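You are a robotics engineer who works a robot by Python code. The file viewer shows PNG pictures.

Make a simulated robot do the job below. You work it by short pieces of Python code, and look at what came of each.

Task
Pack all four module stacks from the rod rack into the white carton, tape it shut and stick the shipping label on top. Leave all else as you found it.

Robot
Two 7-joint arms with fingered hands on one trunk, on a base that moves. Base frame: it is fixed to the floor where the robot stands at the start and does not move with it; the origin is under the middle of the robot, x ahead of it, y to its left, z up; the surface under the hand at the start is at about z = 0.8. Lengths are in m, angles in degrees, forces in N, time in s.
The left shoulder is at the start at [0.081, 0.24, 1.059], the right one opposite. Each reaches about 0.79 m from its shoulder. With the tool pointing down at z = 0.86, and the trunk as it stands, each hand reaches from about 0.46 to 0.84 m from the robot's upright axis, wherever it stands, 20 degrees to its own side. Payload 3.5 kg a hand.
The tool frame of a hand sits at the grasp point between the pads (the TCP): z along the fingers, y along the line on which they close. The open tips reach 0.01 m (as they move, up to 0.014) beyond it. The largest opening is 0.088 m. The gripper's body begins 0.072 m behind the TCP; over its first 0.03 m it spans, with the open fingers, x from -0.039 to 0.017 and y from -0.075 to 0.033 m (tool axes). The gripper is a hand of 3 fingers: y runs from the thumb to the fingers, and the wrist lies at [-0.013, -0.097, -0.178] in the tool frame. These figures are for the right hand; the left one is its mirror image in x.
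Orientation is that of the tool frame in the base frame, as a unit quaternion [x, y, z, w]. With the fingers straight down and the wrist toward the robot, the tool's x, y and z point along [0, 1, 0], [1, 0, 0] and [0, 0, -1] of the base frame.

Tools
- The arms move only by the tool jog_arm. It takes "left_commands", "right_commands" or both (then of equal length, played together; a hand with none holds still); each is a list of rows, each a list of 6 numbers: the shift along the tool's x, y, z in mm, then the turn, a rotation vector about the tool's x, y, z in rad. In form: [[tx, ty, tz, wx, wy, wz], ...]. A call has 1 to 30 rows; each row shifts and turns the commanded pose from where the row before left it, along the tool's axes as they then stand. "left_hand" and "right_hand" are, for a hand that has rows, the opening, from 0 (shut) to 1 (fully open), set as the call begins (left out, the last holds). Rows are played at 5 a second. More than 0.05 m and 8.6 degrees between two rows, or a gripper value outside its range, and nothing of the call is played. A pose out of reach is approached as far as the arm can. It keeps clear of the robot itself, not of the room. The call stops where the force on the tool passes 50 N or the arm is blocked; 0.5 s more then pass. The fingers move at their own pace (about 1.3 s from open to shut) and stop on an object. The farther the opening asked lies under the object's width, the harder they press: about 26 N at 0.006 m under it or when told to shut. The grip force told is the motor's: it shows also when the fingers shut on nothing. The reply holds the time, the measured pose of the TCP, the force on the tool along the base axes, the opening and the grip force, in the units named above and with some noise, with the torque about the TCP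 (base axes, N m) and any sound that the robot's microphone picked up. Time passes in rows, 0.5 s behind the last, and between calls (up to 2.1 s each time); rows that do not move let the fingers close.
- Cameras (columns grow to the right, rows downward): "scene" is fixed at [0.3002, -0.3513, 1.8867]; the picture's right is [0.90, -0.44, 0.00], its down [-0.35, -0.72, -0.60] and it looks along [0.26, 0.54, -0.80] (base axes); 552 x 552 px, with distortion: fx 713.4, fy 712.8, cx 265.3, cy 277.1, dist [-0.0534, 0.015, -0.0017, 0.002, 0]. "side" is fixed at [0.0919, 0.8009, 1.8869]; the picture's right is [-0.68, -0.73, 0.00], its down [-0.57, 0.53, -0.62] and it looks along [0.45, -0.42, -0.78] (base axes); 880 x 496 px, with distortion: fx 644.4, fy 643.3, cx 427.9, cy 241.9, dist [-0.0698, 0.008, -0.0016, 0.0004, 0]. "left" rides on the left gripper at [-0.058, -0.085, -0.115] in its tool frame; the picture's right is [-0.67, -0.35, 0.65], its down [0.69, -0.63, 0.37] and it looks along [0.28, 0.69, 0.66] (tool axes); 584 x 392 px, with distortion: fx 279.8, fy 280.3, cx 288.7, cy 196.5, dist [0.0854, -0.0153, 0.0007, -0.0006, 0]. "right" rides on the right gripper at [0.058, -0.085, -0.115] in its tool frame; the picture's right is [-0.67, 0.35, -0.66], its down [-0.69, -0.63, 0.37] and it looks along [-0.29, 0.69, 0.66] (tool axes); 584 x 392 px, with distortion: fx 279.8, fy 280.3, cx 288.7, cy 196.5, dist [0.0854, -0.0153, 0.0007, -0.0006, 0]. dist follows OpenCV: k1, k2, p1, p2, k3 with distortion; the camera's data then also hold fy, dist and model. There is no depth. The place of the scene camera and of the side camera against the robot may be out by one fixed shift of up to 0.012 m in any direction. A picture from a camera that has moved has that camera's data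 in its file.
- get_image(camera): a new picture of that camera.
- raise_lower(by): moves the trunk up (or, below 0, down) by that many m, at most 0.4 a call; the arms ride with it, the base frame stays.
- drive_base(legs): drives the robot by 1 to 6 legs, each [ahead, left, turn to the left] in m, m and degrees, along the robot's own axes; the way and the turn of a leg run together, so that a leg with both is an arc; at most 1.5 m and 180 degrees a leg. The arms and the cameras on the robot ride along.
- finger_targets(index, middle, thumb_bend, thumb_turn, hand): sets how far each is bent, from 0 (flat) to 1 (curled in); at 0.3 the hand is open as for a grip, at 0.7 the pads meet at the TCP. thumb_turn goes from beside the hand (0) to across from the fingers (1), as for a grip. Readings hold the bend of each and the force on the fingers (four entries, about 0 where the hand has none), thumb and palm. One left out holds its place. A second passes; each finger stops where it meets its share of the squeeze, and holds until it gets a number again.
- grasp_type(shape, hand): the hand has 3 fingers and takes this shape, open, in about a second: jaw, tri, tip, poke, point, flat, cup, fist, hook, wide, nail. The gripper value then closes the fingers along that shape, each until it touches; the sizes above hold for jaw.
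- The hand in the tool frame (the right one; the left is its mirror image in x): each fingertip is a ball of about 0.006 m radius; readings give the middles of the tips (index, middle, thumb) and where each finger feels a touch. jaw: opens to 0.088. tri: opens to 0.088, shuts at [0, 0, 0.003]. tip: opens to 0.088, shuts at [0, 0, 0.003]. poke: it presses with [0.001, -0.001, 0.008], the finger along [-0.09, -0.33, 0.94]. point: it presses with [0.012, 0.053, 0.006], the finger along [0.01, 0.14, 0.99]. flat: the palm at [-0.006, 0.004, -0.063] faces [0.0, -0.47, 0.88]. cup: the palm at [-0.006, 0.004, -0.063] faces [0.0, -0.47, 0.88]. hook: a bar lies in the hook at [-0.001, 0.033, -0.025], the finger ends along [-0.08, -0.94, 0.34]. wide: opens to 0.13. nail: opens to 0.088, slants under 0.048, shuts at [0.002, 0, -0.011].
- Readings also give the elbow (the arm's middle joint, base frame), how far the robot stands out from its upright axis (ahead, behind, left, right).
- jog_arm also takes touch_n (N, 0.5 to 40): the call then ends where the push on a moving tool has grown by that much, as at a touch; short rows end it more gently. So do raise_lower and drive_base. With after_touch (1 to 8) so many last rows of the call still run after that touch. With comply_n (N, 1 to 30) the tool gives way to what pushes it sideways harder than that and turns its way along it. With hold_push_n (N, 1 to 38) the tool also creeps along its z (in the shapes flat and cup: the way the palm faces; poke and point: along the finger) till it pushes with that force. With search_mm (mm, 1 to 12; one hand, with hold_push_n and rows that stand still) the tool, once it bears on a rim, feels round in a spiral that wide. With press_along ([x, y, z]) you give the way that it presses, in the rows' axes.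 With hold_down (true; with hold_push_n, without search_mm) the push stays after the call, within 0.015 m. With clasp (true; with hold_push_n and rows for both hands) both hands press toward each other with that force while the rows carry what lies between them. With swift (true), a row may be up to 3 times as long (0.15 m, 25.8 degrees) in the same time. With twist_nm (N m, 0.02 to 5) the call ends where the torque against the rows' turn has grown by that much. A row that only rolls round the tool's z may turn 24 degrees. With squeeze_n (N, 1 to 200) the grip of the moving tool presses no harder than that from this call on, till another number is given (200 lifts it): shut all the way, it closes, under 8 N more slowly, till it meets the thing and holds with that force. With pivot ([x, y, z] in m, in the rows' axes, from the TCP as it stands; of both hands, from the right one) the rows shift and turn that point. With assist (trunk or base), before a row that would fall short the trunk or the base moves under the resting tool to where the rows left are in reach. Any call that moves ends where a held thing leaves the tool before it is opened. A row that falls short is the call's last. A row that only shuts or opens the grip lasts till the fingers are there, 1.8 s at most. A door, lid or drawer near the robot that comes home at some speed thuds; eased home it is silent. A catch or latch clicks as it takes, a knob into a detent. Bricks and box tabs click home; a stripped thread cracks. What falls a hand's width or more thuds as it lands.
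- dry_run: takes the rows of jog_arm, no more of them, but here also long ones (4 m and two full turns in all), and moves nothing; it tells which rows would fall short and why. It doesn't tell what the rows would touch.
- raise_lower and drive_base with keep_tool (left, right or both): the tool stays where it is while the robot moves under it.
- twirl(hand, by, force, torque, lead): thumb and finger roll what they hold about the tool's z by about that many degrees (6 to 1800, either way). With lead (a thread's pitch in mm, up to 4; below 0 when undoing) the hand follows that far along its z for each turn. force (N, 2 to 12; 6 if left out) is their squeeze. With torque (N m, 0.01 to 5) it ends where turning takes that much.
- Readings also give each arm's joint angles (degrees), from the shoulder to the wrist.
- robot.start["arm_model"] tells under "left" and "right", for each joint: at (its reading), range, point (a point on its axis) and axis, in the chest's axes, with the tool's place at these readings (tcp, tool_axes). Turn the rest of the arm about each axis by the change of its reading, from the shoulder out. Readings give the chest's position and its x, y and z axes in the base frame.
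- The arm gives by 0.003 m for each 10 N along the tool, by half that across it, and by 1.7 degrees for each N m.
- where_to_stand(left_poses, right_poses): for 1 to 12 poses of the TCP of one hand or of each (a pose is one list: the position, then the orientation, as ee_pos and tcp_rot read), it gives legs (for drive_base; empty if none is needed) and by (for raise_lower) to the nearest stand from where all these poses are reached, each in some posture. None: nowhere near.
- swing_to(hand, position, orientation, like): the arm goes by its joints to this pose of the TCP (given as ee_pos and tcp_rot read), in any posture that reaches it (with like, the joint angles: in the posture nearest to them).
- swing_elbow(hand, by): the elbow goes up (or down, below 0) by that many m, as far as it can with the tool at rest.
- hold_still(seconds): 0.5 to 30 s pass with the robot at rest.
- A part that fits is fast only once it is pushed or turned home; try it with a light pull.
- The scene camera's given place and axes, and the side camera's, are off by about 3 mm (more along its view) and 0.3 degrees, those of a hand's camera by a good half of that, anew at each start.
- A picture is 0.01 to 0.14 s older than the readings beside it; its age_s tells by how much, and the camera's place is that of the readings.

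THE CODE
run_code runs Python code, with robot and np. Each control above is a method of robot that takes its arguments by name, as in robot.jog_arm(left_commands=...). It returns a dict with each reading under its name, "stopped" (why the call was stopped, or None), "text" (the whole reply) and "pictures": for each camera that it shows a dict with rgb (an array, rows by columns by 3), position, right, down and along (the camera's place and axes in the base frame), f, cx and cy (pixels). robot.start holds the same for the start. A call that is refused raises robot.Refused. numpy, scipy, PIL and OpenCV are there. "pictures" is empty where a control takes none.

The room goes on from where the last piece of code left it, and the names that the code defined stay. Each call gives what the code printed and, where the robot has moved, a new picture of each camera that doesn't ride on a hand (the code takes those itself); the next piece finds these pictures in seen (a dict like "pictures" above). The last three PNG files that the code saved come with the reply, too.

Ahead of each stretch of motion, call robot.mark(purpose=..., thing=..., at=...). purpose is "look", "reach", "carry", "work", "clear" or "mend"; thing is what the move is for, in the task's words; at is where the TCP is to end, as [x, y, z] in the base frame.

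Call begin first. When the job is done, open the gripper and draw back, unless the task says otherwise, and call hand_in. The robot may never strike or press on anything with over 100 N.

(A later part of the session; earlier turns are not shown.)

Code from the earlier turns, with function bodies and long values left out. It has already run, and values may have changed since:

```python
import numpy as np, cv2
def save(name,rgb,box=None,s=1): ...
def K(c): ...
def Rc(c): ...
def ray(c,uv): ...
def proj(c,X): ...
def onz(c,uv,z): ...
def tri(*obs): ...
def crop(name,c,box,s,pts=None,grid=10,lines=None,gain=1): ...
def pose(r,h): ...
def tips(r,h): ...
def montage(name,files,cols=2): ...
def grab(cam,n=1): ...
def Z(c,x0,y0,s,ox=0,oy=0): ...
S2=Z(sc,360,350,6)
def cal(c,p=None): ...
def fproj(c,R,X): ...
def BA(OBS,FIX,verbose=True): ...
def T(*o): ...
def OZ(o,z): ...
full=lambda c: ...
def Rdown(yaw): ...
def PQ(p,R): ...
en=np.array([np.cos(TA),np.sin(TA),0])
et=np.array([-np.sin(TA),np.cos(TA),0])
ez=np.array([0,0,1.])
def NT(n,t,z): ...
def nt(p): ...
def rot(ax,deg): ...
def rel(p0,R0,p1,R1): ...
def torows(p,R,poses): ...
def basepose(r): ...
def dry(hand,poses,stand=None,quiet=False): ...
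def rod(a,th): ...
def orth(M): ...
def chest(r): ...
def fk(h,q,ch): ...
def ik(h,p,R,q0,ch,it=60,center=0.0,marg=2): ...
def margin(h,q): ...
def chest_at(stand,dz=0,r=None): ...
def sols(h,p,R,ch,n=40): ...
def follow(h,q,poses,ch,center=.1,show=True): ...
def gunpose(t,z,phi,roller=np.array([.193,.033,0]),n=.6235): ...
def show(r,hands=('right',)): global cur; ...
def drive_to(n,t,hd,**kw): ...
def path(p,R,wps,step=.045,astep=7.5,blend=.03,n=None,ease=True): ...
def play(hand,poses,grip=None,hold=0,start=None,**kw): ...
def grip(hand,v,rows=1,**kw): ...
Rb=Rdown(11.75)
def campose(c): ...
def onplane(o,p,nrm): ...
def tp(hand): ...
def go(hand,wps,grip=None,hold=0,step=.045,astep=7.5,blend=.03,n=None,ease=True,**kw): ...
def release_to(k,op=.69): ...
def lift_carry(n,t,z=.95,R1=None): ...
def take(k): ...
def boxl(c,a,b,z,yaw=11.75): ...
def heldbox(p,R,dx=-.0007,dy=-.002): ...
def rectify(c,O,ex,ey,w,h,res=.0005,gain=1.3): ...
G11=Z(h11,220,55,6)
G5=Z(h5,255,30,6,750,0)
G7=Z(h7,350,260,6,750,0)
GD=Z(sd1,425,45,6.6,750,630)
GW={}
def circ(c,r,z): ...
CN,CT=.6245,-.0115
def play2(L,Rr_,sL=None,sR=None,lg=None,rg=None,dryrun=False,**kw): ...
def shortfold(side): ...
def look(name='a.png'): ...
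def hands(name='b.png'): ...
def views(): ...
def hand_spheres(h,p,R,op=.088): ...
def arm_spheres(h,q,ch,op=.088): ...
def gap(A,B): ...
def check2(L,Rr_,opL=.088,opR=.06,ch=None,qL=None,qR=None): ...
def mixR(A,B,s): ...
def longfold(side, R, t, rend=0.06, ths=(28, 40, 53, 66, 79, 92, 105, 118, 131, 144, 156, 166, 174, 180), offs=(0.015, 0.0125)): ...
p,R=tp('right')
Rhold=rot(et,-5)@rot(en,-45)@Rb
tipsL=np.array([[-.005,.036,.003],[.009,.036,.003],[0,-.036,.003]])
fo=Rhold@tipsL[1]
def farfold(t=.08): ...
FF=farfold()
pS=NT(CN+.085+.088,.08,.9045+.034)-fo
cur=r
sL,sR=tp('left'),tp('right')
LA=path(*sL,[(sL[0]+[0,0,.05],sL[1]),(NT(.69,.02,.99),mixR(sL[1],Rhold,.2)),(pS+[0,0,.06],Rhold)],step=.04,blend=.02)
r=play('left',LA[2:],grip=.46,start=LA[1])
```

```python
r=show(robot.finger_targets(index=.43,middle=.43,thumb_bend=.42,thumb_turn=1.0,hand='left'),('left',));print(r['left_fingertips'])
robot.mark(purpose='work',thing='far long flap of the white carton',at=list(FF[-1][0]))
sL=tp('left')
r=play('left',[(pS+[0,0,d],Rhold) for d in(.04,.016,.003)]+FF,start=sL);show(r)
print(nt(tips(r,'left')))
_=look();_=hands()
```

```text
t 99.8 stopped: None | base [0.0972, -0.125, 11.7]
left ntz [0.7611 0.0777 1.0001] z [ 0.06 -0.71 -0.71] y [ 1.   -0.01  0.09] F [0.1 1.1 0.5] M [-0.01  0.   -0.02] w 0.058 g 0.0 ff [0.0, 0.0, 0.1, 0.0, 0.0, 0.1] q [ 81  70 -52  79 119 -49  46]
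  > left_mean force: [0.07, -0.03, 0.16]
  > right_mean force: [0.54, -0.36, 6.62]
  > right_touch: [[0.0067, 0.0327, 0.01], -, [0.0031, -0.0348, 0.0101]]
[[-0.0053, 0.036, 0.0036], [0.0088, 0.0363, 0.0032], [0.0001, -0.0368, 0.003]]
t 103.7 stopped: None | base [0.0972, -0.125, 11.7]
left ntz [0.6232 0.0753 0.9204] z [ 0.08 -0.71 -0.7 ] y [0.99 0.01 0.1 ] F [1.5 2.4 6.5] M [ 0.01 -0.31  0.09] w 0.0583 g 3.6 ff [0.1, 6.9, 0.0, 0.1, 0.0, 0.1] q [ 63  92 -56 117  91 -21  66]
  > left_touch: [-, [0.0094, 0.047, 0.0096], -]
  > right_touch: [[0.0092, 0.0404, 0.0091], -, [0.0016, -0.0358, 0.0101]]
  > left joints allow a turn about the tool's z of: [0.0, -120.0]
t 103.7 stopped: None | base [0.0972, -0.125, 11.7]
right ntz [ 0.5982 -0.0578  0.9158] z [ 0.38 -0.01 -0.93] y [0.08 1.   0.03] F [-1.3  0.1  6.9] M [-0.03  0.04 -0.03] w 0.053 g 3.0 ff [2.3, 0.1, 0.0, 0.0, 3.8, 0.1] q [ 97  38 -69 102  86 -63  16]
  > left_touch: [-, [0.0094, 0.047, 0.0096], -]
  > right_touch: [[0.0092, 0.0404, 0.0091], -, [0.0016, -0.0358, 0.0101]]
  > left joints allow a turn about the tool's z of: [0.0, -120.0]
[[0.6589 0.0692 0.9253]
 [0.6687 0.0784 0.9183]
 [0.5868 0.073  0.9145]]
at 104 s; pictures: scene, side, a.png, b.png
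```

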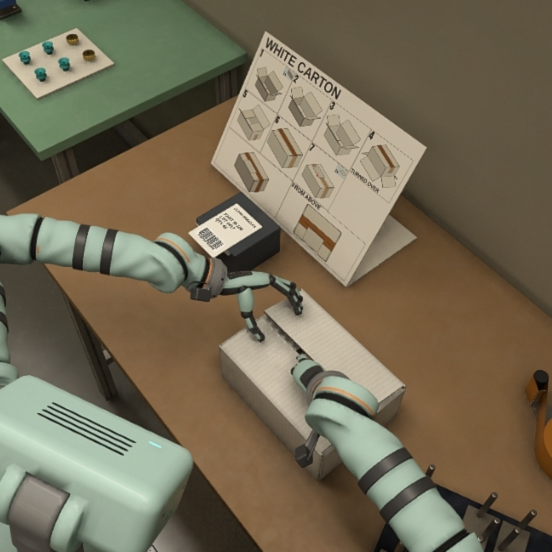

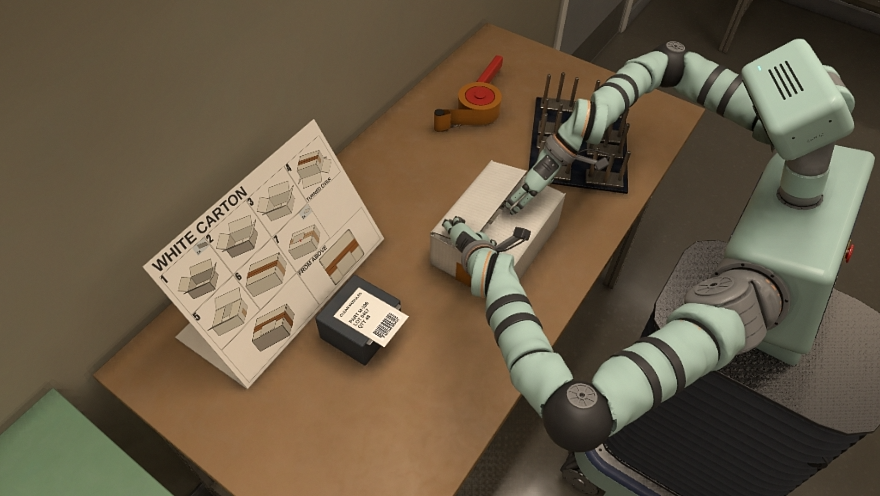

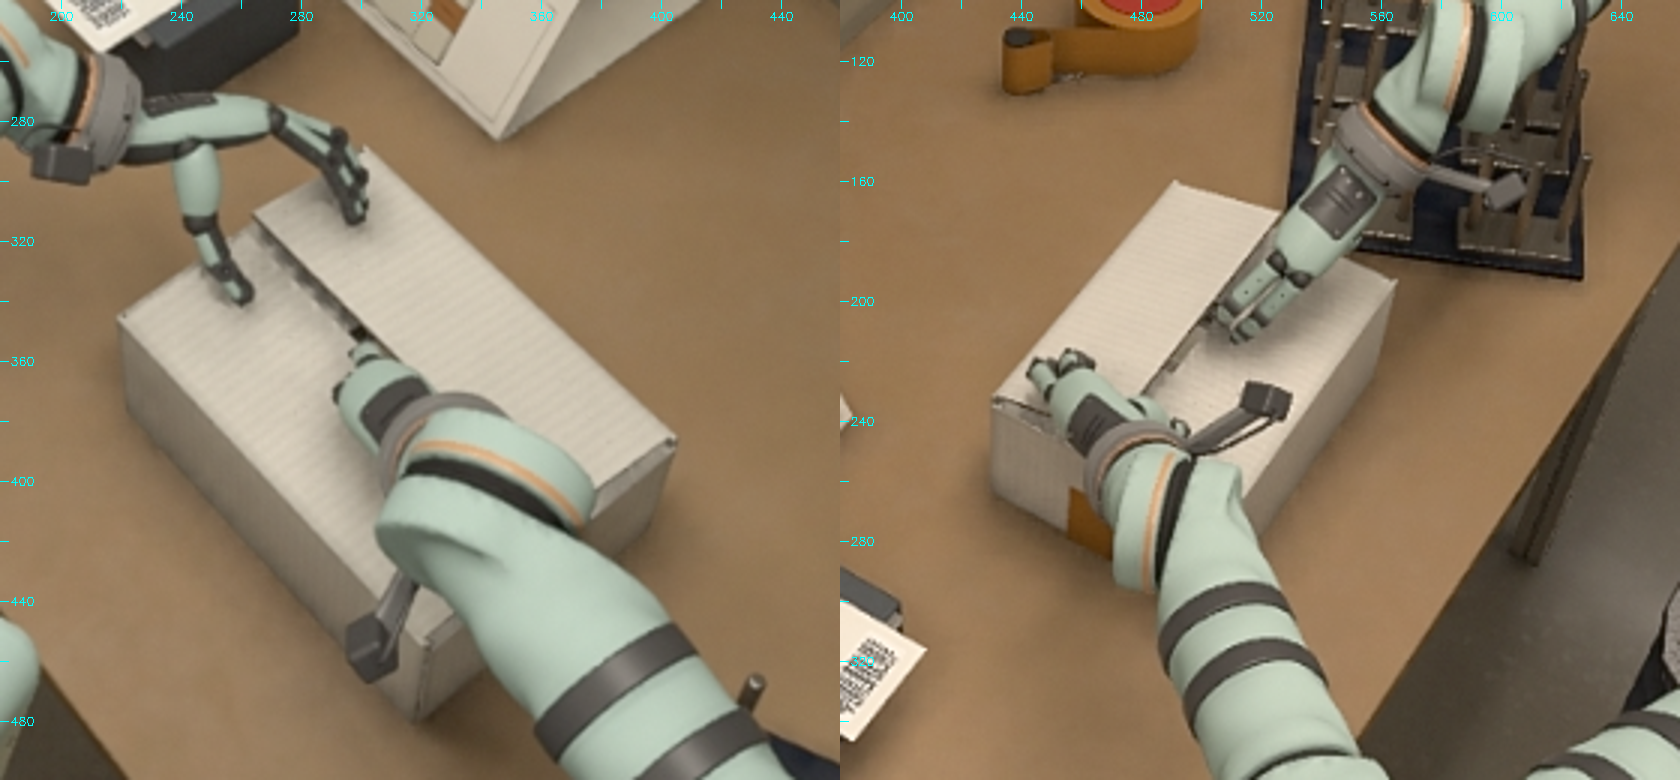

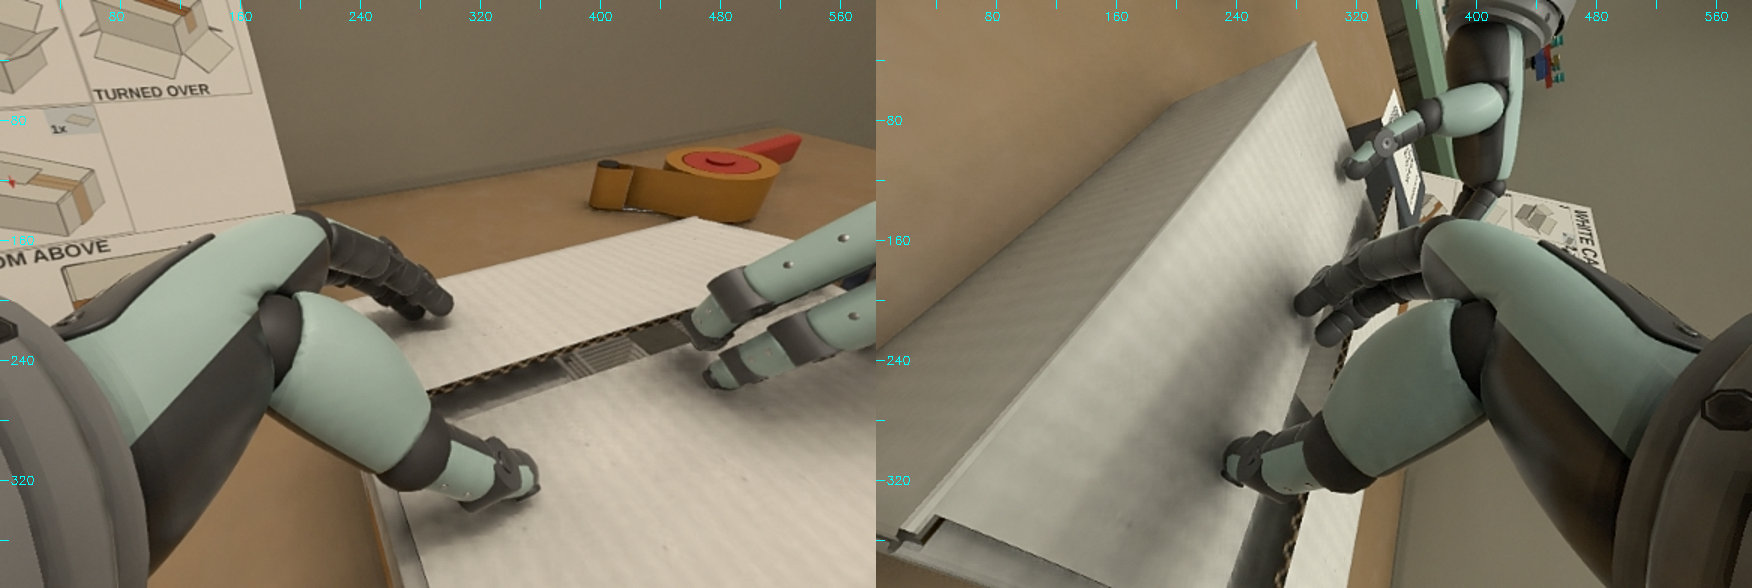

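```python
p,R=tp('left')
r=play('left',[(p+NT(-.0015,0,-.003),rot(et,1.2)@R),(p+NT(-.003,0,-.006),rot(et,2.5)@R)],start=(p,R),hold=2);show(r)
print(nt(tips(r,'left')),r['left_bend'])
_=look();_=hands()
```

```text
t 104.9 stopped: None | base [0.0973, -0.125, 11.7]
left ntz [0.6222 0.0743 0.9167] z [ 0.04 -0.71 -0.7 ] y [1.   0.   0.05] F [ 4.2  2.5 10.1] M [ 0.03 -0.18  0.1 ] w 0.058 g 5.2 ff [0.0, 6.4, 0.1, 0.0, 4.4, 0.1] q [ 63  91 -56 116  96 -23  63]
  > left_mean force: [2.16, 3.2, 10.07]
  > left_touch: [-, [0.0096, 0.0469, 0.0105], [0.004, -0.0396, 0.0093]]
  > right_mean force: [-0.82, 0.36, 5.31]
  > right_touch: [[0.01, 0.0403, 0.0091], -, [0.0018, -0.0349, 0.0107]]
  > left joints allow a turn about the tool's z of: [0.0, -120.0]
t 104.9 stopped: None | base [0.0973, -0.125, 11.7]
right ntz [ 0.5983 -0.058   0.9158] z [ 0.38 -0.01 -0.93] y [0.08 1.   0.03] F [-1.2 -0.1  5.7] M [-0.06  0.02 -0.05] w 0.0533 g 2.6 ff [1.9, 0.1, 0.0, 0.0, 3.6, 0.0] q [ 97  38 -69 102  85 -63  16]
  > left_mean force: [2.16, 3.2, 10.07]
  > left_touch: [-, [0.0096, 0.0469, 0.0105], [0.004, -0.0396, 0.0093]]
  > right_mean force: [-0.82, 0.36, 5.31]
  > right_touch: [[0.01, 0.0403, 0.0091], -, [0.0018, -0.0349, 0.0107]]
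  > left joints allow a turn about the tool's z of: [0.0, -120.0]
[[0.6581 0.0681 0.9199]
 [0.6676 0.0773 0.9124]
 [0.5853 0.0721 0.9148]] [0.43, 0.34, 0.43, 0.99]
at 105 s; pictures: scene, side, a.png, b.png
```

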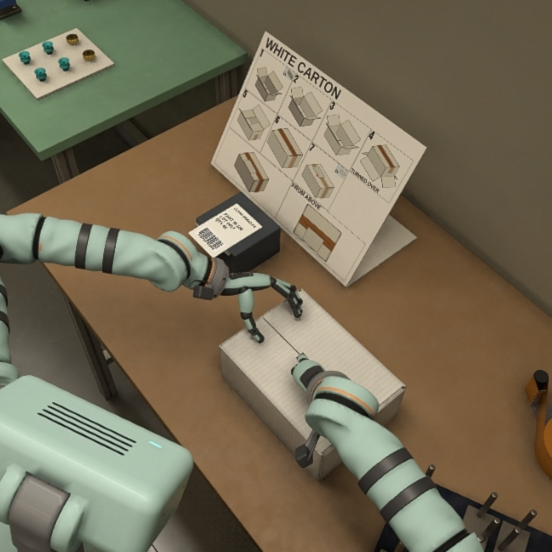

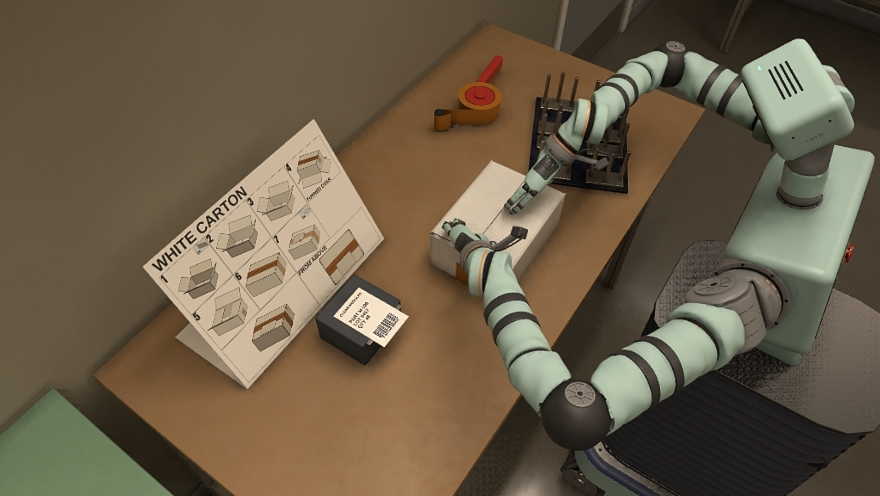

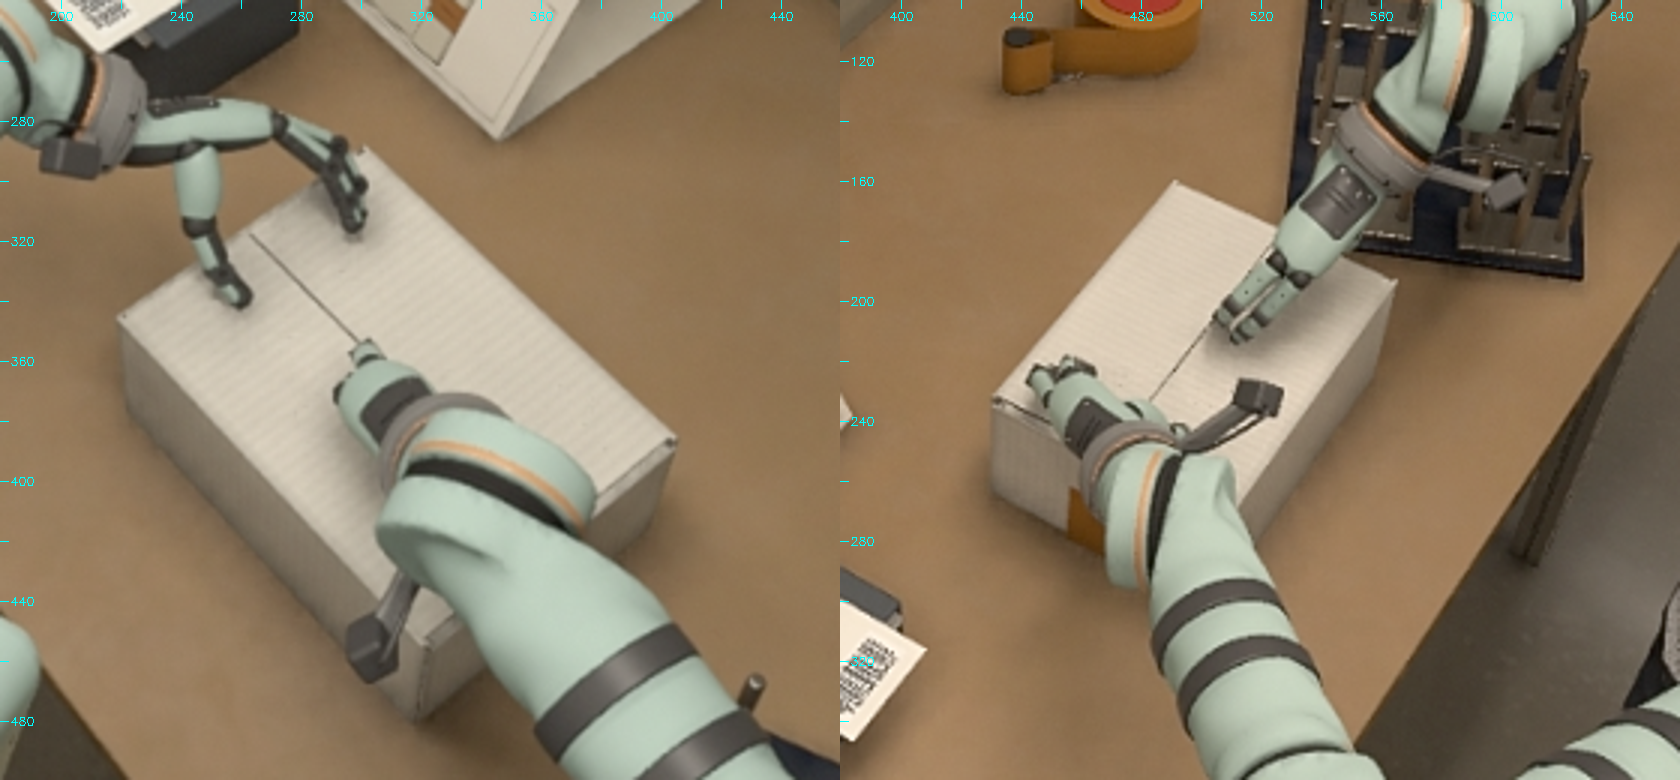

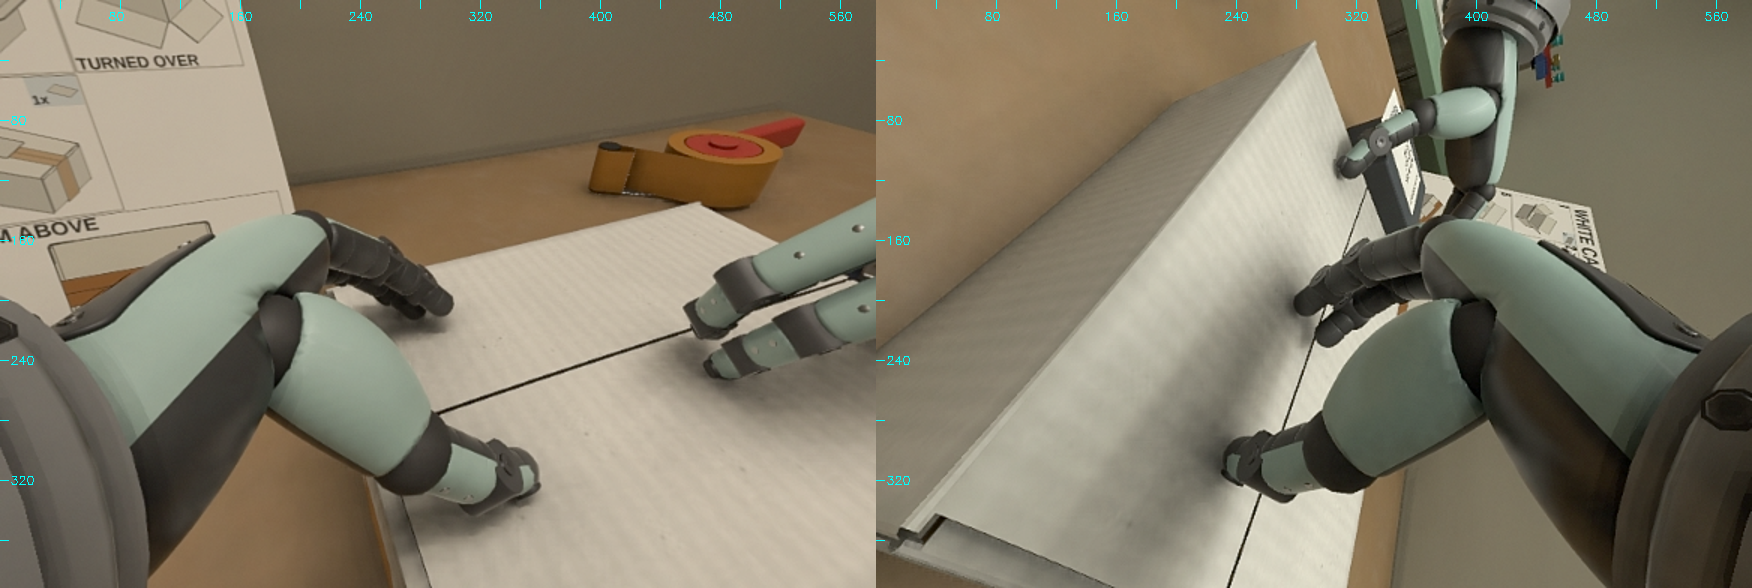

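```python
VS,VD,VL,VR=views()
for n,o in {'NL':(VS(120,315),VR(1314,41)),'FR':(VS(675,438),VD(1174,180),VL(701,203)),'NR':(VS(420,642),VD(1395,282)),'FL':(VS(366,147),VD(993,398))}.items():
    X,e=T(*o);print(n,nt(X),e)
print('seam',nt(OZ(VS(249,234),.906)),nt(OZ(VS(350,335),.906)),nt(OZ(VL(440,412),.906)),nt(OZ(VL(690,329),.906)),nt(OZ(VL(870,283),.906)),nt(OZ(VR(1229,586),.906)),nt(OZ(VR(1365,192),.906)))
G0=np.array([.9531,-.0462,.831]);GA=np.array([.316,-.949,0]);GA/=np.linalg.norm(GA);GB=np.array([GA[1],-GA[0],0]);GR0=np.column_stack([GA,GB,np.cross(GA,GB)])  # third axis = -H (down)
ab=lambda p:np.round(GR0.T@(np.asarray(p)-G0),4)
print(GR0,'plate',ab(OZ(S2(1125,315),.803)),ab(OZ(S2(1150,345),.803)),ab(OZ(S2(1040,350),.803)),ab(OZ(S2(1057,410),.803)),ab(GW['plate corner']),ab(OZ(G11(333,900),.803)),ab(OZ(G5(1150,795),.803)))
for k in GW:print(k,ab(GW[k]))
def toolInGun(psi,a=.18,h=0.):
    y=np.array([0,-1.,0]);z=np.array([-np.sin(np.radians(psi)),0,np.cos(np.radians(psi))]);return np.array([a,.0284,h])-z*.003,np.column_stack([np.cross(y,z),y,z])
def gunR(phi,yaw=0):
    f=np.radians(phi);A=et*np.sin(f)+ez*np.cos(f);B=-et*np.cos(f)+ez*np.sin(f);return rot(ez,yaw)@np.column_stack([A,B,np.cross(A,B)])
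def toolFromGun(g,Rg,TG): return g+Rg@TG[0],Rg@TG[1]
tape_wp=[(-.16,.93,5),(-.146,.86,5),(-.146,.91,5),(-.13,.918,5),(.03,.918,10),(.11,.918,45),(.122,.86,58),(.122,.86,20),(.16,.95,20)]
pLh,RLh=tp('left');qL0=np.array(cur['left_joint angles']);qR0=np.array(cur['right_joint angles'])
for psi in(0,20,40):
    TG=toolInGun(psi);pk=toolFromGun(G0,GR0,TG);print('psi',psi,nt(pk[0]))
    for stand in[(.16,-.14,11.7),(.16,-.22,11.7)]:
        ch=chest_at(stand);q,e=ik('right',*pk,[80,45,-45,45,80,-65,22],ch,center=.05);ql,el=ik('left',pLh,RLh,qL0,ch,center=.05);print('  pick',stand,np.round(q),round(e,3),'left',np.round(ql),round(el,3))
    for stand in[(.07,0,11.7),(.07,.08,11.7),(0.0,.08,11.7)]:
        ch=chest_at(stand);ps=[toolFromGun(NT(.622,t,z),gunR(f),TG) for t,z,f in tape_wp]
        q,e=ik('right',*ps[0],[70,40,-40,110,50,-50,-40],ch,center=.1);w,mm,log=follow('right',q,ps,ch,show=False);ql,el=ik('left',pLh,RLh,qL0,ch,center=.05)
        print('  tape',stand,round(w,3),round(mm),[np.round(log[i]).astype(int).tolist() for i in(1,4,6)],'left',np.round(ql),round(el,3))
```

```text
NL [0.5305 0.1073 0.9046] [0.0008, 0.0008]
FR [ 0.7124 -0.1267  0.9051] [0.0006, 0.0008, 0.0003]
NR [ 0.5371 -0.1305  0.9058] [0.0001, 0.0001]
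FL [0.7042 0.112  0.9046] [0.0004, 0.0004]
seam [0.6164 0.1054 0.906 ] [0.6193 0.0224 0.906 ] [0.6173 0.0867 0.906 ] [ 0.6217 -0.0291  0.906 ] [ 0.6199 -0.1288  0.906 ] [ 0.6238 -0.1157  0.906 ] [0.6158 0.0987 0.906 ]
[[ 0.3159 -0.9488  0.    ]
 [-0.9488 -0.3159 -0.    ]
 [ 0.      0.     -1.    ]] plate [ 0.0301 -0.0021  0.028 ] [0.0401 0.0009 0.028 ] [0.0191 0.0241 0.028 ] [0.0326 0.0364 0.028 ] [0.1802 0.0695 0.0277] [0.156  0.0703 0.028 ] [0.1835 0.0332 0.028 ]
roller [-0.      0.     -0.0256]
blade tip top [ 0.0121  0.025  -0.0248]
blade tip bot [0.0121 0.0238 0.0252]
blade back top [ 0.0192  0.016  -0.0252]
hub [ 0.1053  0.0582 -0.023 ]
hend top near [ 0.2875  0.0368 -0.0151]
hend bot near [0.2911 0.0374 0.0132]
plate corner [0.1802 0.0695 0.0277]
psi 0 [ 0.9168 -0.4206  0.834 ]
  pick (0.16, -0.14, 11.7) [ 80.  44. -45.  48.  80. -67.  29.] 0.0 left [ 55. 105. -55. 134.  71. -13.  86.] 0.0
  pick (0.16, -0.22, 11.7) [ 83.  38. -49.  50.  75. -69.  41.] 0.0 left [  94.  114. -102.  125.  162.  -15.  -11.] 0.0
  tape (0.07, 0, 11.7) 0.0 7 [[42, 64, -17, 137, 43, -46, -36], [80, 33, -41, 125, 42, -85, -18], [110, -6, -72, 66, 56, -90, -35]] left [ 71.  68. -57. 119.  62. -46. 108.] 0.0
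  tape (0.07, 0.08, 11.7) 0.0 8 [[24, 79, -2, 132, 51, -23, -48], [73, 49, -34, 133, 48, -76, -22], [103, 9, -71, 90, 58, -99, -29]] left [ 75.  53. -58. 116.  57. -58. 119.] 0.0
  tape (0.0, 0.08, 11.7) 0.0 23 [[44, 77, -20, 118, 59, -19, -59], [74, 47, -35, 118, 47, -63, -34], [101, 8, -67, 76, 52, -85, -45]] left [ 81.  49. -60.  99.  63. -48. 104.] 0.0
psi 20 [ 0.9169 -0.4216  0.8338]
  pick (0.16, -0.14, 11.7) [ 79.  41. -35.  33.  99. -67.  13.] 0.0 left [ 55. 105. -55. 134.  71. -13.  86.] 0.0
  pick (0.16, -0.22, 11.7) [ 79.  38. -39.  43.  91. -64.  28.] 0.0 left [  94.  114. -102.  125.  162.  -15.  -11.] 0.0
  tape (0.07, 0, 11.7) 0.0 5 [[57, 71, -21, 133, 71, -61, -26], [96, 40, -47, 118, 69, -91, 0], [124, -18, -75, 37, 80, -91, -32]] left [ 71.  68. -57. 119.  62. -46. 108.] 0.0
  tape (0.07, 0.08, 11.7) 0.0 15 [[40, 91, -11, 129, 84, -36, -46], [90, 56, -43, 126, 74, -82, -7], [118, 3, -78, 73, 83, -102, -15]] left [ 75.  53. -58. 116.  57. -58. 119.] 0.0
  tape (0.0, 0.08, 11.7) 0.0 23 [[57, 81, -26, 114, 89, -40, -57], [91, 53, -45, 111, 72, -71, -21], [115, 0, -74, 55, 75, -91, -34]] left [ 81.  49. -60.  99.  63. -48. 104.] 0.0
psi 40 [ 0.917  -0.4225  0.8333]
  pick (0.16, -0.14, 11.7) [ 77.  39. -22.  24. 114. -73.   6.] 0.019 left [ 55. 105. -55. 134.  71. -13.  86.] 0.0
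  pick (0.16, -0.22, 11.7) [ 79.  34. -27.  26. 110. -66.  11.] 0.0 left [  94.  114. -102.  125.  162.  -15.  -11.] 0.0
  tape (0.07, 0, 11.7) 0.036 2 [[73, 73, -29, 123, 98, -73, -21], [107, 42, -52, 105, 93, -90, 4], [131, -21, -84, 23, 105, -94, -27]] left [ 71.  68. -57. 119.  62. -46. 108.] 0.0
  tape (0.07, 0.08, 11.7) 0.0 15 [[60, 86, -21, 119, 111, -62, -41], [101, 56, -47, 113, 98, -87, -3], [125, -8, -78, 45, 101, -108, -15]] left [ 75.  53. -58. 116.  57. -58. 119.] 0.0
  tape (0.0, 0.08, 11.7) 0.034 7 [[71, 76, -30, 103, 110, -66, -48], [100, 50, -47, 97, 96, -83, -17], [119, -14, -57, 24, 73, -101, -35]] left [ 81.  49. -60.  99.  63. -48. 104.] 0.0
at 105 s; pictures: none, as the robot has not moved
```

```python
TG=toolInGun(10,.178);pk=toolFromGun(G0,GR0,TG);print(nt(pk[0]))
stand=(.148,-.1423,11.7);ch2=chest_at(stand)
print(ik('right',*pk,[80,45,-45,45,80,-65,22],ch2,center=.05),ik('right',pk[0]+[0,0,.07],pk[1],[80,45,-45,45,80,-65,22],ch2,center=.05),ik('left',pLh,RLh,qL0,ch2,center=.05))
sR=tp('right');hov=pk[0]+[0,0,.075]-.078*en
RA=[(sR[0]+[0,0,.002],sR[1]),(sR[0]+[0,0,.01],sR[1])]
RA+=path(*RA[-1],[(NT(.61,-.10,.975),mixR(sR[1],pk[1],.1)),(NT(.78,-.36,.975),pk[1]),(hov,pk[1])],step=.042,blend=.03)
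print(len(RA));a,b=check2([tp('left')],RA,.06);r=dry('right',RA[1::2]+[RA[-1]])
for q in b: 
    A=arm_spheres('right',q,chest(cur));A[:,:3]=nt(A[:,:3]);m=(A[:,0]>.45)&(A[:,0]<.80)&(A[:,1]<-.2)&(A[:,1]>-.57)
    if m.any():print(round((A[m,2]-A[m,3]).min(),3),end=' ')
q=ik('right',*pk,b[-1],ch2,center=.05)[0];A=arm_spheres('right',q,ch2);A[:,:3]=nt(A[:,:3]);print(A[12:23].round(3))
```

```text
[ 0.9166 -0.4191  0.834 ]
(array([ 82.4128,  39.3784, -39.9586,  32.8071,  89.7327, -64.6987,  16.4023]), 1.2249385250462955e-09) (array([ 87.5121,  42.6815, -39.5803,  36.3007,  92.0114, -73.4772,  22.6478]), 2.5727106211627387e-10) (array([ 56.161 , 103.6622, -55.6766, 131.124 ,  77.6692, -13.8946,  78.8985]), 3.888127169037748e-08)
18
err 0.0 0.0 margin 30 34 gap (0.08, 2, 4) at 0 qL [ 61.  90. -54. 114.  98. -25.  61.] qR [ 91.  46. -55.  36. 103. -69.  22.]
every row is in reach
right fingertips at the last pose, as now bent (base frame): [[0.939, -0.225, 0.904], [0.94, -0.24, 0.901], [0.877, -0.253, 0.902]]
1.013 1.017 1.027 1.042 1.046 1.045 0.96 0.959 0.959 0.96 0.96 0.961 0.962 0.964 0.956 0.935 0.91 0.899 [[ 0.847 -0.466  0.977  0.045]
 [ 0.825 -0.474  1.007  0.052]
 [ 0.821 -0.39   0.965  0.024]
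 [ 0.845 -0.413  0.956  0.012]
 [ 0.539 -0.48   1.023  0.05 ]
 [ 0.586 -0.479  1.021  0.05 ]
 [ 0.634 -0.478  1.018  0.05 ]
 [ 0.682 -0.477  1.015  0.05 ]
 [ 0.73  -0.476  1.012  0.05 ]
 [ 0.778 -0.475  1.01   0.05 ]
 [ 0.825 -0.473  1.007  0.05 ]]
at 105 s; pictures: scene, side
```

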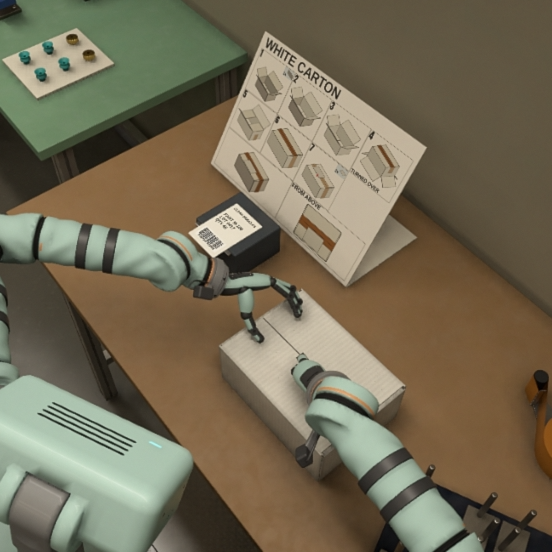

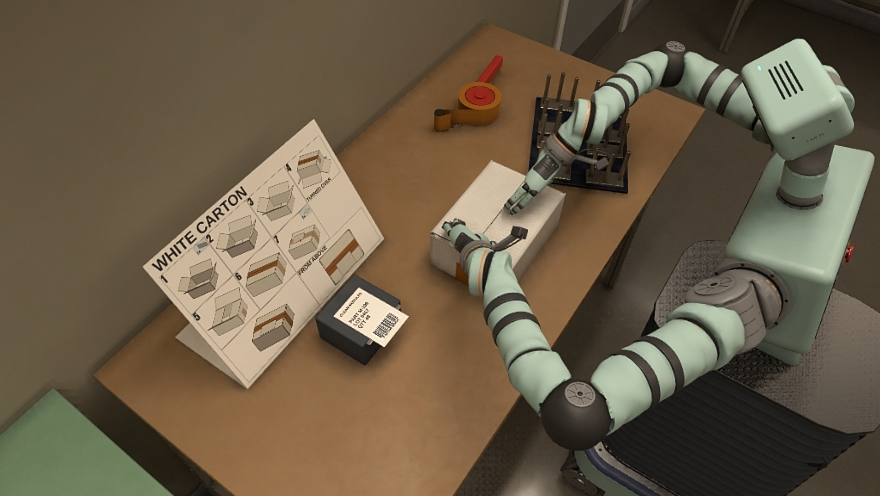

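```python
robot.mark(purpose='reach',thing='tape gun',at=[float(v) for v in pk[0]])
RA=RA[:2];hov=pk[0]+[0,0,.075]-.085*en
RA+=path(*RA[-1],[(NT(.61,-.10,.975),mixR(sR[1],pk[1],.1)),(NT(.78,-.36,.975),pk[1]),(hov,pk[1])],step=.042,blend=.03)
r=play('right',RA[:3],start=sR)
r=play('right',RA[3:],start=RA[2],grip=.6,squeeze_n=200);show(r,('left',))
assert r['stopped'] is None and r['left_finger forces'][4]>2
r=show(robot.drive_base(legs=[[.085,0,0]],keep_tool='left'),('left','right'))
print(nt(basepose(cur)[0]))
_=look();hg=grab('right')
def gunlines(g,Rg):
    c=lambda a,b,r,h:[g+Rg@[a+r*np.cos(x),b+r*np.sin(x),h] for x in np.linspace(0,2*np.pi,21)]
    return [c(0,0,.012,-.0255),c(0,0,.012,.0255),c(.1053,.0582,.0535,-.023),[g+Rg@v for v in([.1645,.0184,-.015],[.291,.0184,-.015],[.291,.0384,-.015],[.1645,.0384,-.015],[.1645,.0184,-.015])],[g+Rg@[.012,.0245,h] for h in(-.025,.025)]]
crop('b.png',cal(hg),(0,0,584,392),2.4,grid=20,gain=1.4,lines=gunlines(G0,GR0))
```

```text
t 106.0 stopped: stopped in row 3 (right hand): the held thing left the tool; the commanded pose is now the measured one | base [0.0972, -0.1251, 11.7]
right ntz [ 0.5985 -0.0611  0.9251] z [ 0.37 -0.   -0.93] y [0.08 1.   0.03] F [-0.  -0.1  0.5] M [ 0.02 -0.01  0.  ] w 0.0507 g 0.1 ff [0.0, 0.1, 0.1, 0.0, 0.0, 0.0] q [ 98  38 -68 102  87 -64  16]
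  > left_touch: [-, [0.0096, 0.0453, 0.0098], [0.0037, -0.0428, 0.0088]]
  > right joints allow a turn about the tool's z of: [100.0, -240.0]
  > stopped in row 3 (right hand): the held thing left the tool; the commanded pose is now the measured one
t 110.3 stopped: None | base [0.0972, -0.125, 11.7]
right ntz [ 0.8394 -0.399   0.9001] z [-0.01  0.16 -0.99] y [0.99 0.16 0.01] F [-0.  -0.1  0.4] M [-0.03 -0.04  0.03] w 0.0558 g 0.0 ff [0.1, 0.0, 0.0, 0.1, 0.0, 0.1] q [ 92  48 -60  42 105 -65  24]
  > left_touch: [-, [0.0083, 0.0452, 0.0098], [0.0034, -0.0375, 0.0089]]
  > right joints allow a turn about the tool's z of: [60.0, -20.0]
t 110.3 stopped: None | base [0.0972, -0.125, 11.7]
left ntz [0.6217 0.0742 0.9202] z [ 0.05 -0.71 -0.7 ] y [1.   0.01 0.06] F [-1.3  1.1  8.8] M [ 0.02 -0.09  0.13] w 0.0556 g 4.5 ff [0.0, 4.7, 0.1, 0.0, 3.3, 0.0] q [ 64  91 -56 116  96 -23  63]
  > left_touch: [-, [0.0083, 0.0452, 0.0098], [0.0034, -0.0375, 0.0089]]
  > right joints allow a turn about the tool's z of: [60.0, -20.0]
t 112.8 stopped: None | base [0.1854, -0.1105, 11.8]
left ntz [0.6207 0.0739 0.9196] z [ 0.04 -0.71 -0.7 ] y [1.   0.01 0.06] F [ 1.2 -0.5  6.5] M [-0.   -0.12  0.07] w 0.0548 g 3.3 ff [0.1, 4.4, 0.1, 0.0, 2.7, 0.0] q [ 54 106 -53 134  72 -13  85]
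right ntz [ 0.9232 -0.3991  0.9012] z [-0.01  0.16 -0.99] y [0.99 0.16 0.01] F [ 0.2 -0.6  1.2] M [-0.02  0.01  0.  ] w 0.0558 g 0.0 ff [0.0, 0.0, 0.0, 0.1, 0.0, 0.0] q [ 92  48 -60  42 105 -65  23]
  > left_touch: [-, [0.0068, 0.0474, 0.01], [0.0031, -0.0361, 0.0085]]
[ 0.1591 -0.1458  0.    ]
at 113 s; pictures: scene, side, a.png, b.png
```

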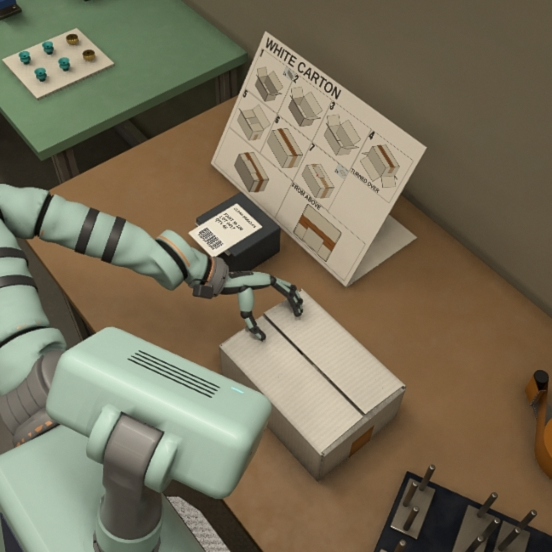

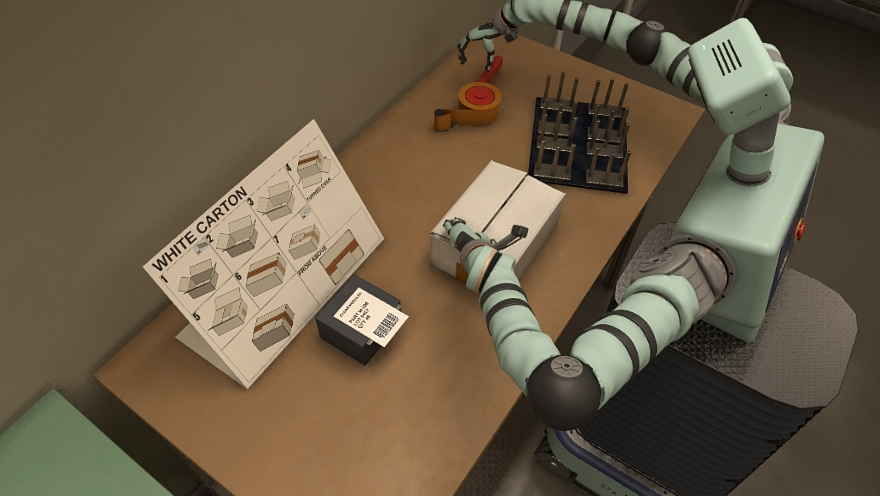

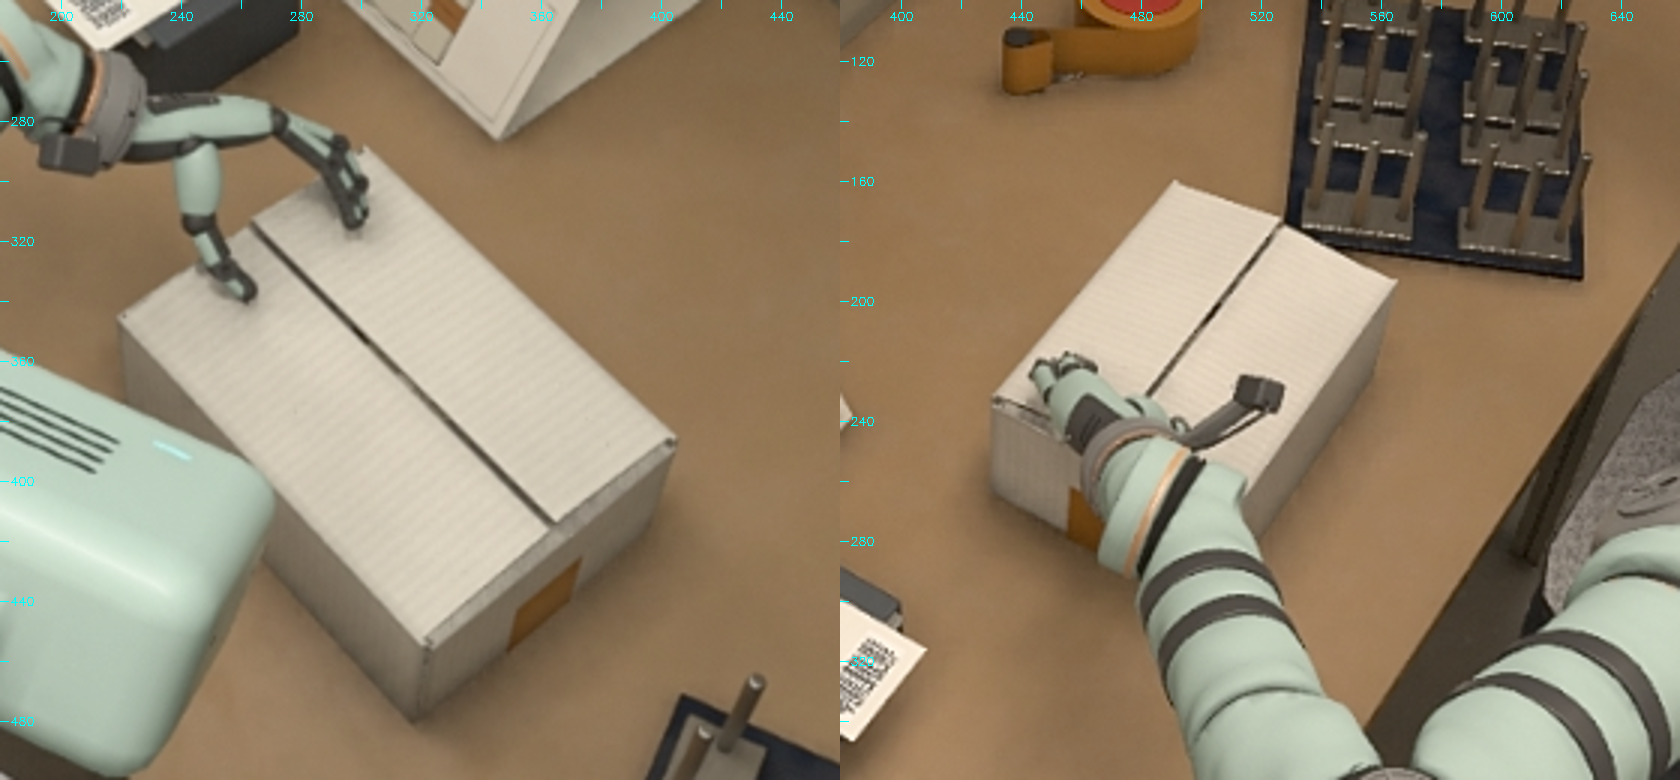

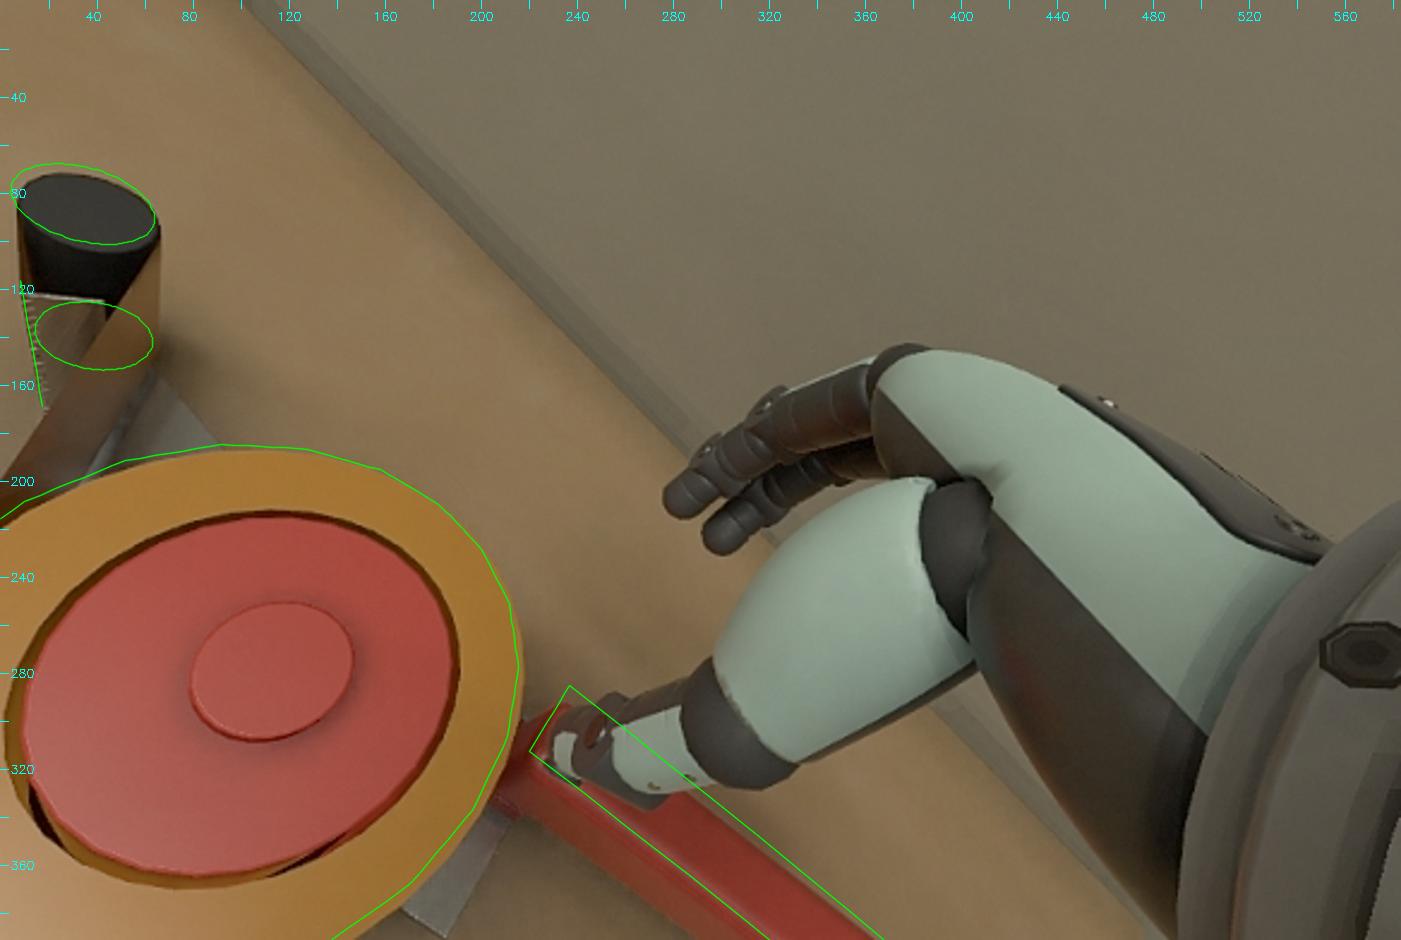

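```python
HG=Z(hg,0,0,2.4)
crop('a.png',cal(hg),(160,260,380,392),6,grid=10,gain=1.6)
print('roller',ab(T(HG(88,212),G11(298,112),GD(845,1073),S2(1087,161))[0]),'hub',ab(T(HG(270,672),G11(398,573),GD(1113,958))[0]),'plate corner',ab(T(HG(444,936),G11(392,990),G5(1085,823))[0]))
for z in(.843,.846,.849):
    print(z,'near',ab(OZ(HG(560,790),z)),ab(OZ(HG(735,935),z)),'far',ab(OZ(HG(682,795),z)),ab(OZ(HG(865,938),z)),'| side cam far',ab(OZ(GD(1219,703),z)),ab(OZ(GD(1091,870),z)),'h7 near',ab(OZ(G7(1010,195),z)),ab(OZ(G7(1165,425),z)),'h11',ab(OZ(G11(640,940),z)))
for z in(.816,.819,.822):print(z,'bottom near',ab(OZ(HG(527,818),z)),ab(OZ(HG(688,938),z)),ab(OZ(G7(940,240),z)),ab(OZ(G7(1066,445),z)),ab(OZ(G11(556,1003),z)))
print('plate lead edge',ab(OZ(HG(160,378),.803)),ab(OZ(HG(218,443),.803)))
```

```text
roller [ 0.0004 -0.0001 -0.0246] hub [ 0.1057  0.0588 -0.0263] plate corner [0.1803 0.0706 0.0268]
0.843 near [ 0.1777  0.0402 -0.012 ] [ 0.2394  0.0418 -0.012 ] far [ 0.2101  0.0216 -0.012 ] [ 0.2818  0.0202 -0.012 ] | side cam far [ 0.2897  0.0183 -0.012 ] [ 0.1669  0.0198 -0.012 ] h7 near [ 0.2202  0.0388 -0.012 ] [ 0.2895  0.0332 -0.012 ] h11 [ 0.1999  0.0338 -0.012 ]
0.846 near [ 0.1768  0.0413 -0.015 ] [ 0.2375  0.0428 -0.015 ] far [ 0.2086  0.023  -0.015 ] [ 0.2792  0.0216 -0.015 ] | side cam far [ 0.2858  0.0198 -0.015 ] [ 0.1633  0.0214 -0.015 ] h7 near [ 0.2172  0.0434 -0.015 ] [ 0.2857  0.0379 -0.015 ] h11 [ 0.1991  0.0379 -0.015 ]
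0.849 near [ 0.1759  0.0424 -0.018 ] [ 0.2355  0.0439 -0.018 ] far [ 0.2072  0.0244 -0.018 ] [ 0.2765  0.023  -0.018 ] | side cam far [ 0.2819  0.0213 -0.018 ] [ 0.1597  0.0229 -0.018 ] h7 near [ 0.2143  0.0481 -0.018 ] [ 0.2819  0.0426 -0.018 ] h11 [ 0.1983  0.042  -0.018 ]
0.816 bottom near [0.1812 0.0415 0.015 ] [0.2419 0.0408 0.015 ] [0.2315 0.0361 0.015 ] [0.2924 0.0355 0.015 ] [0.2045 0.0382 0.015 ]
0.819 bottom near [0.1804 0.0424 0.012 ] [0.2402 0.0417 0.012 ] [0.2287 0.0402 0.012 ] [0.2889 0.0397 0.012 ] [0.2038 0.0418 0.012 ]
0.822 bottom near [0.1796 0.0433 0.009 ] [0.2385 0.0426 0.009 ] [0.226  0.0444 0.009 ] [0.2855 0.0438 0.009 ] [0.203  0.0454 0.009 ]
plate lead edge [ 0.0176 -0.0021  0.028 ] [0.0424 0.0035 0.028 ]
at 113 s; pictures: a.png
```

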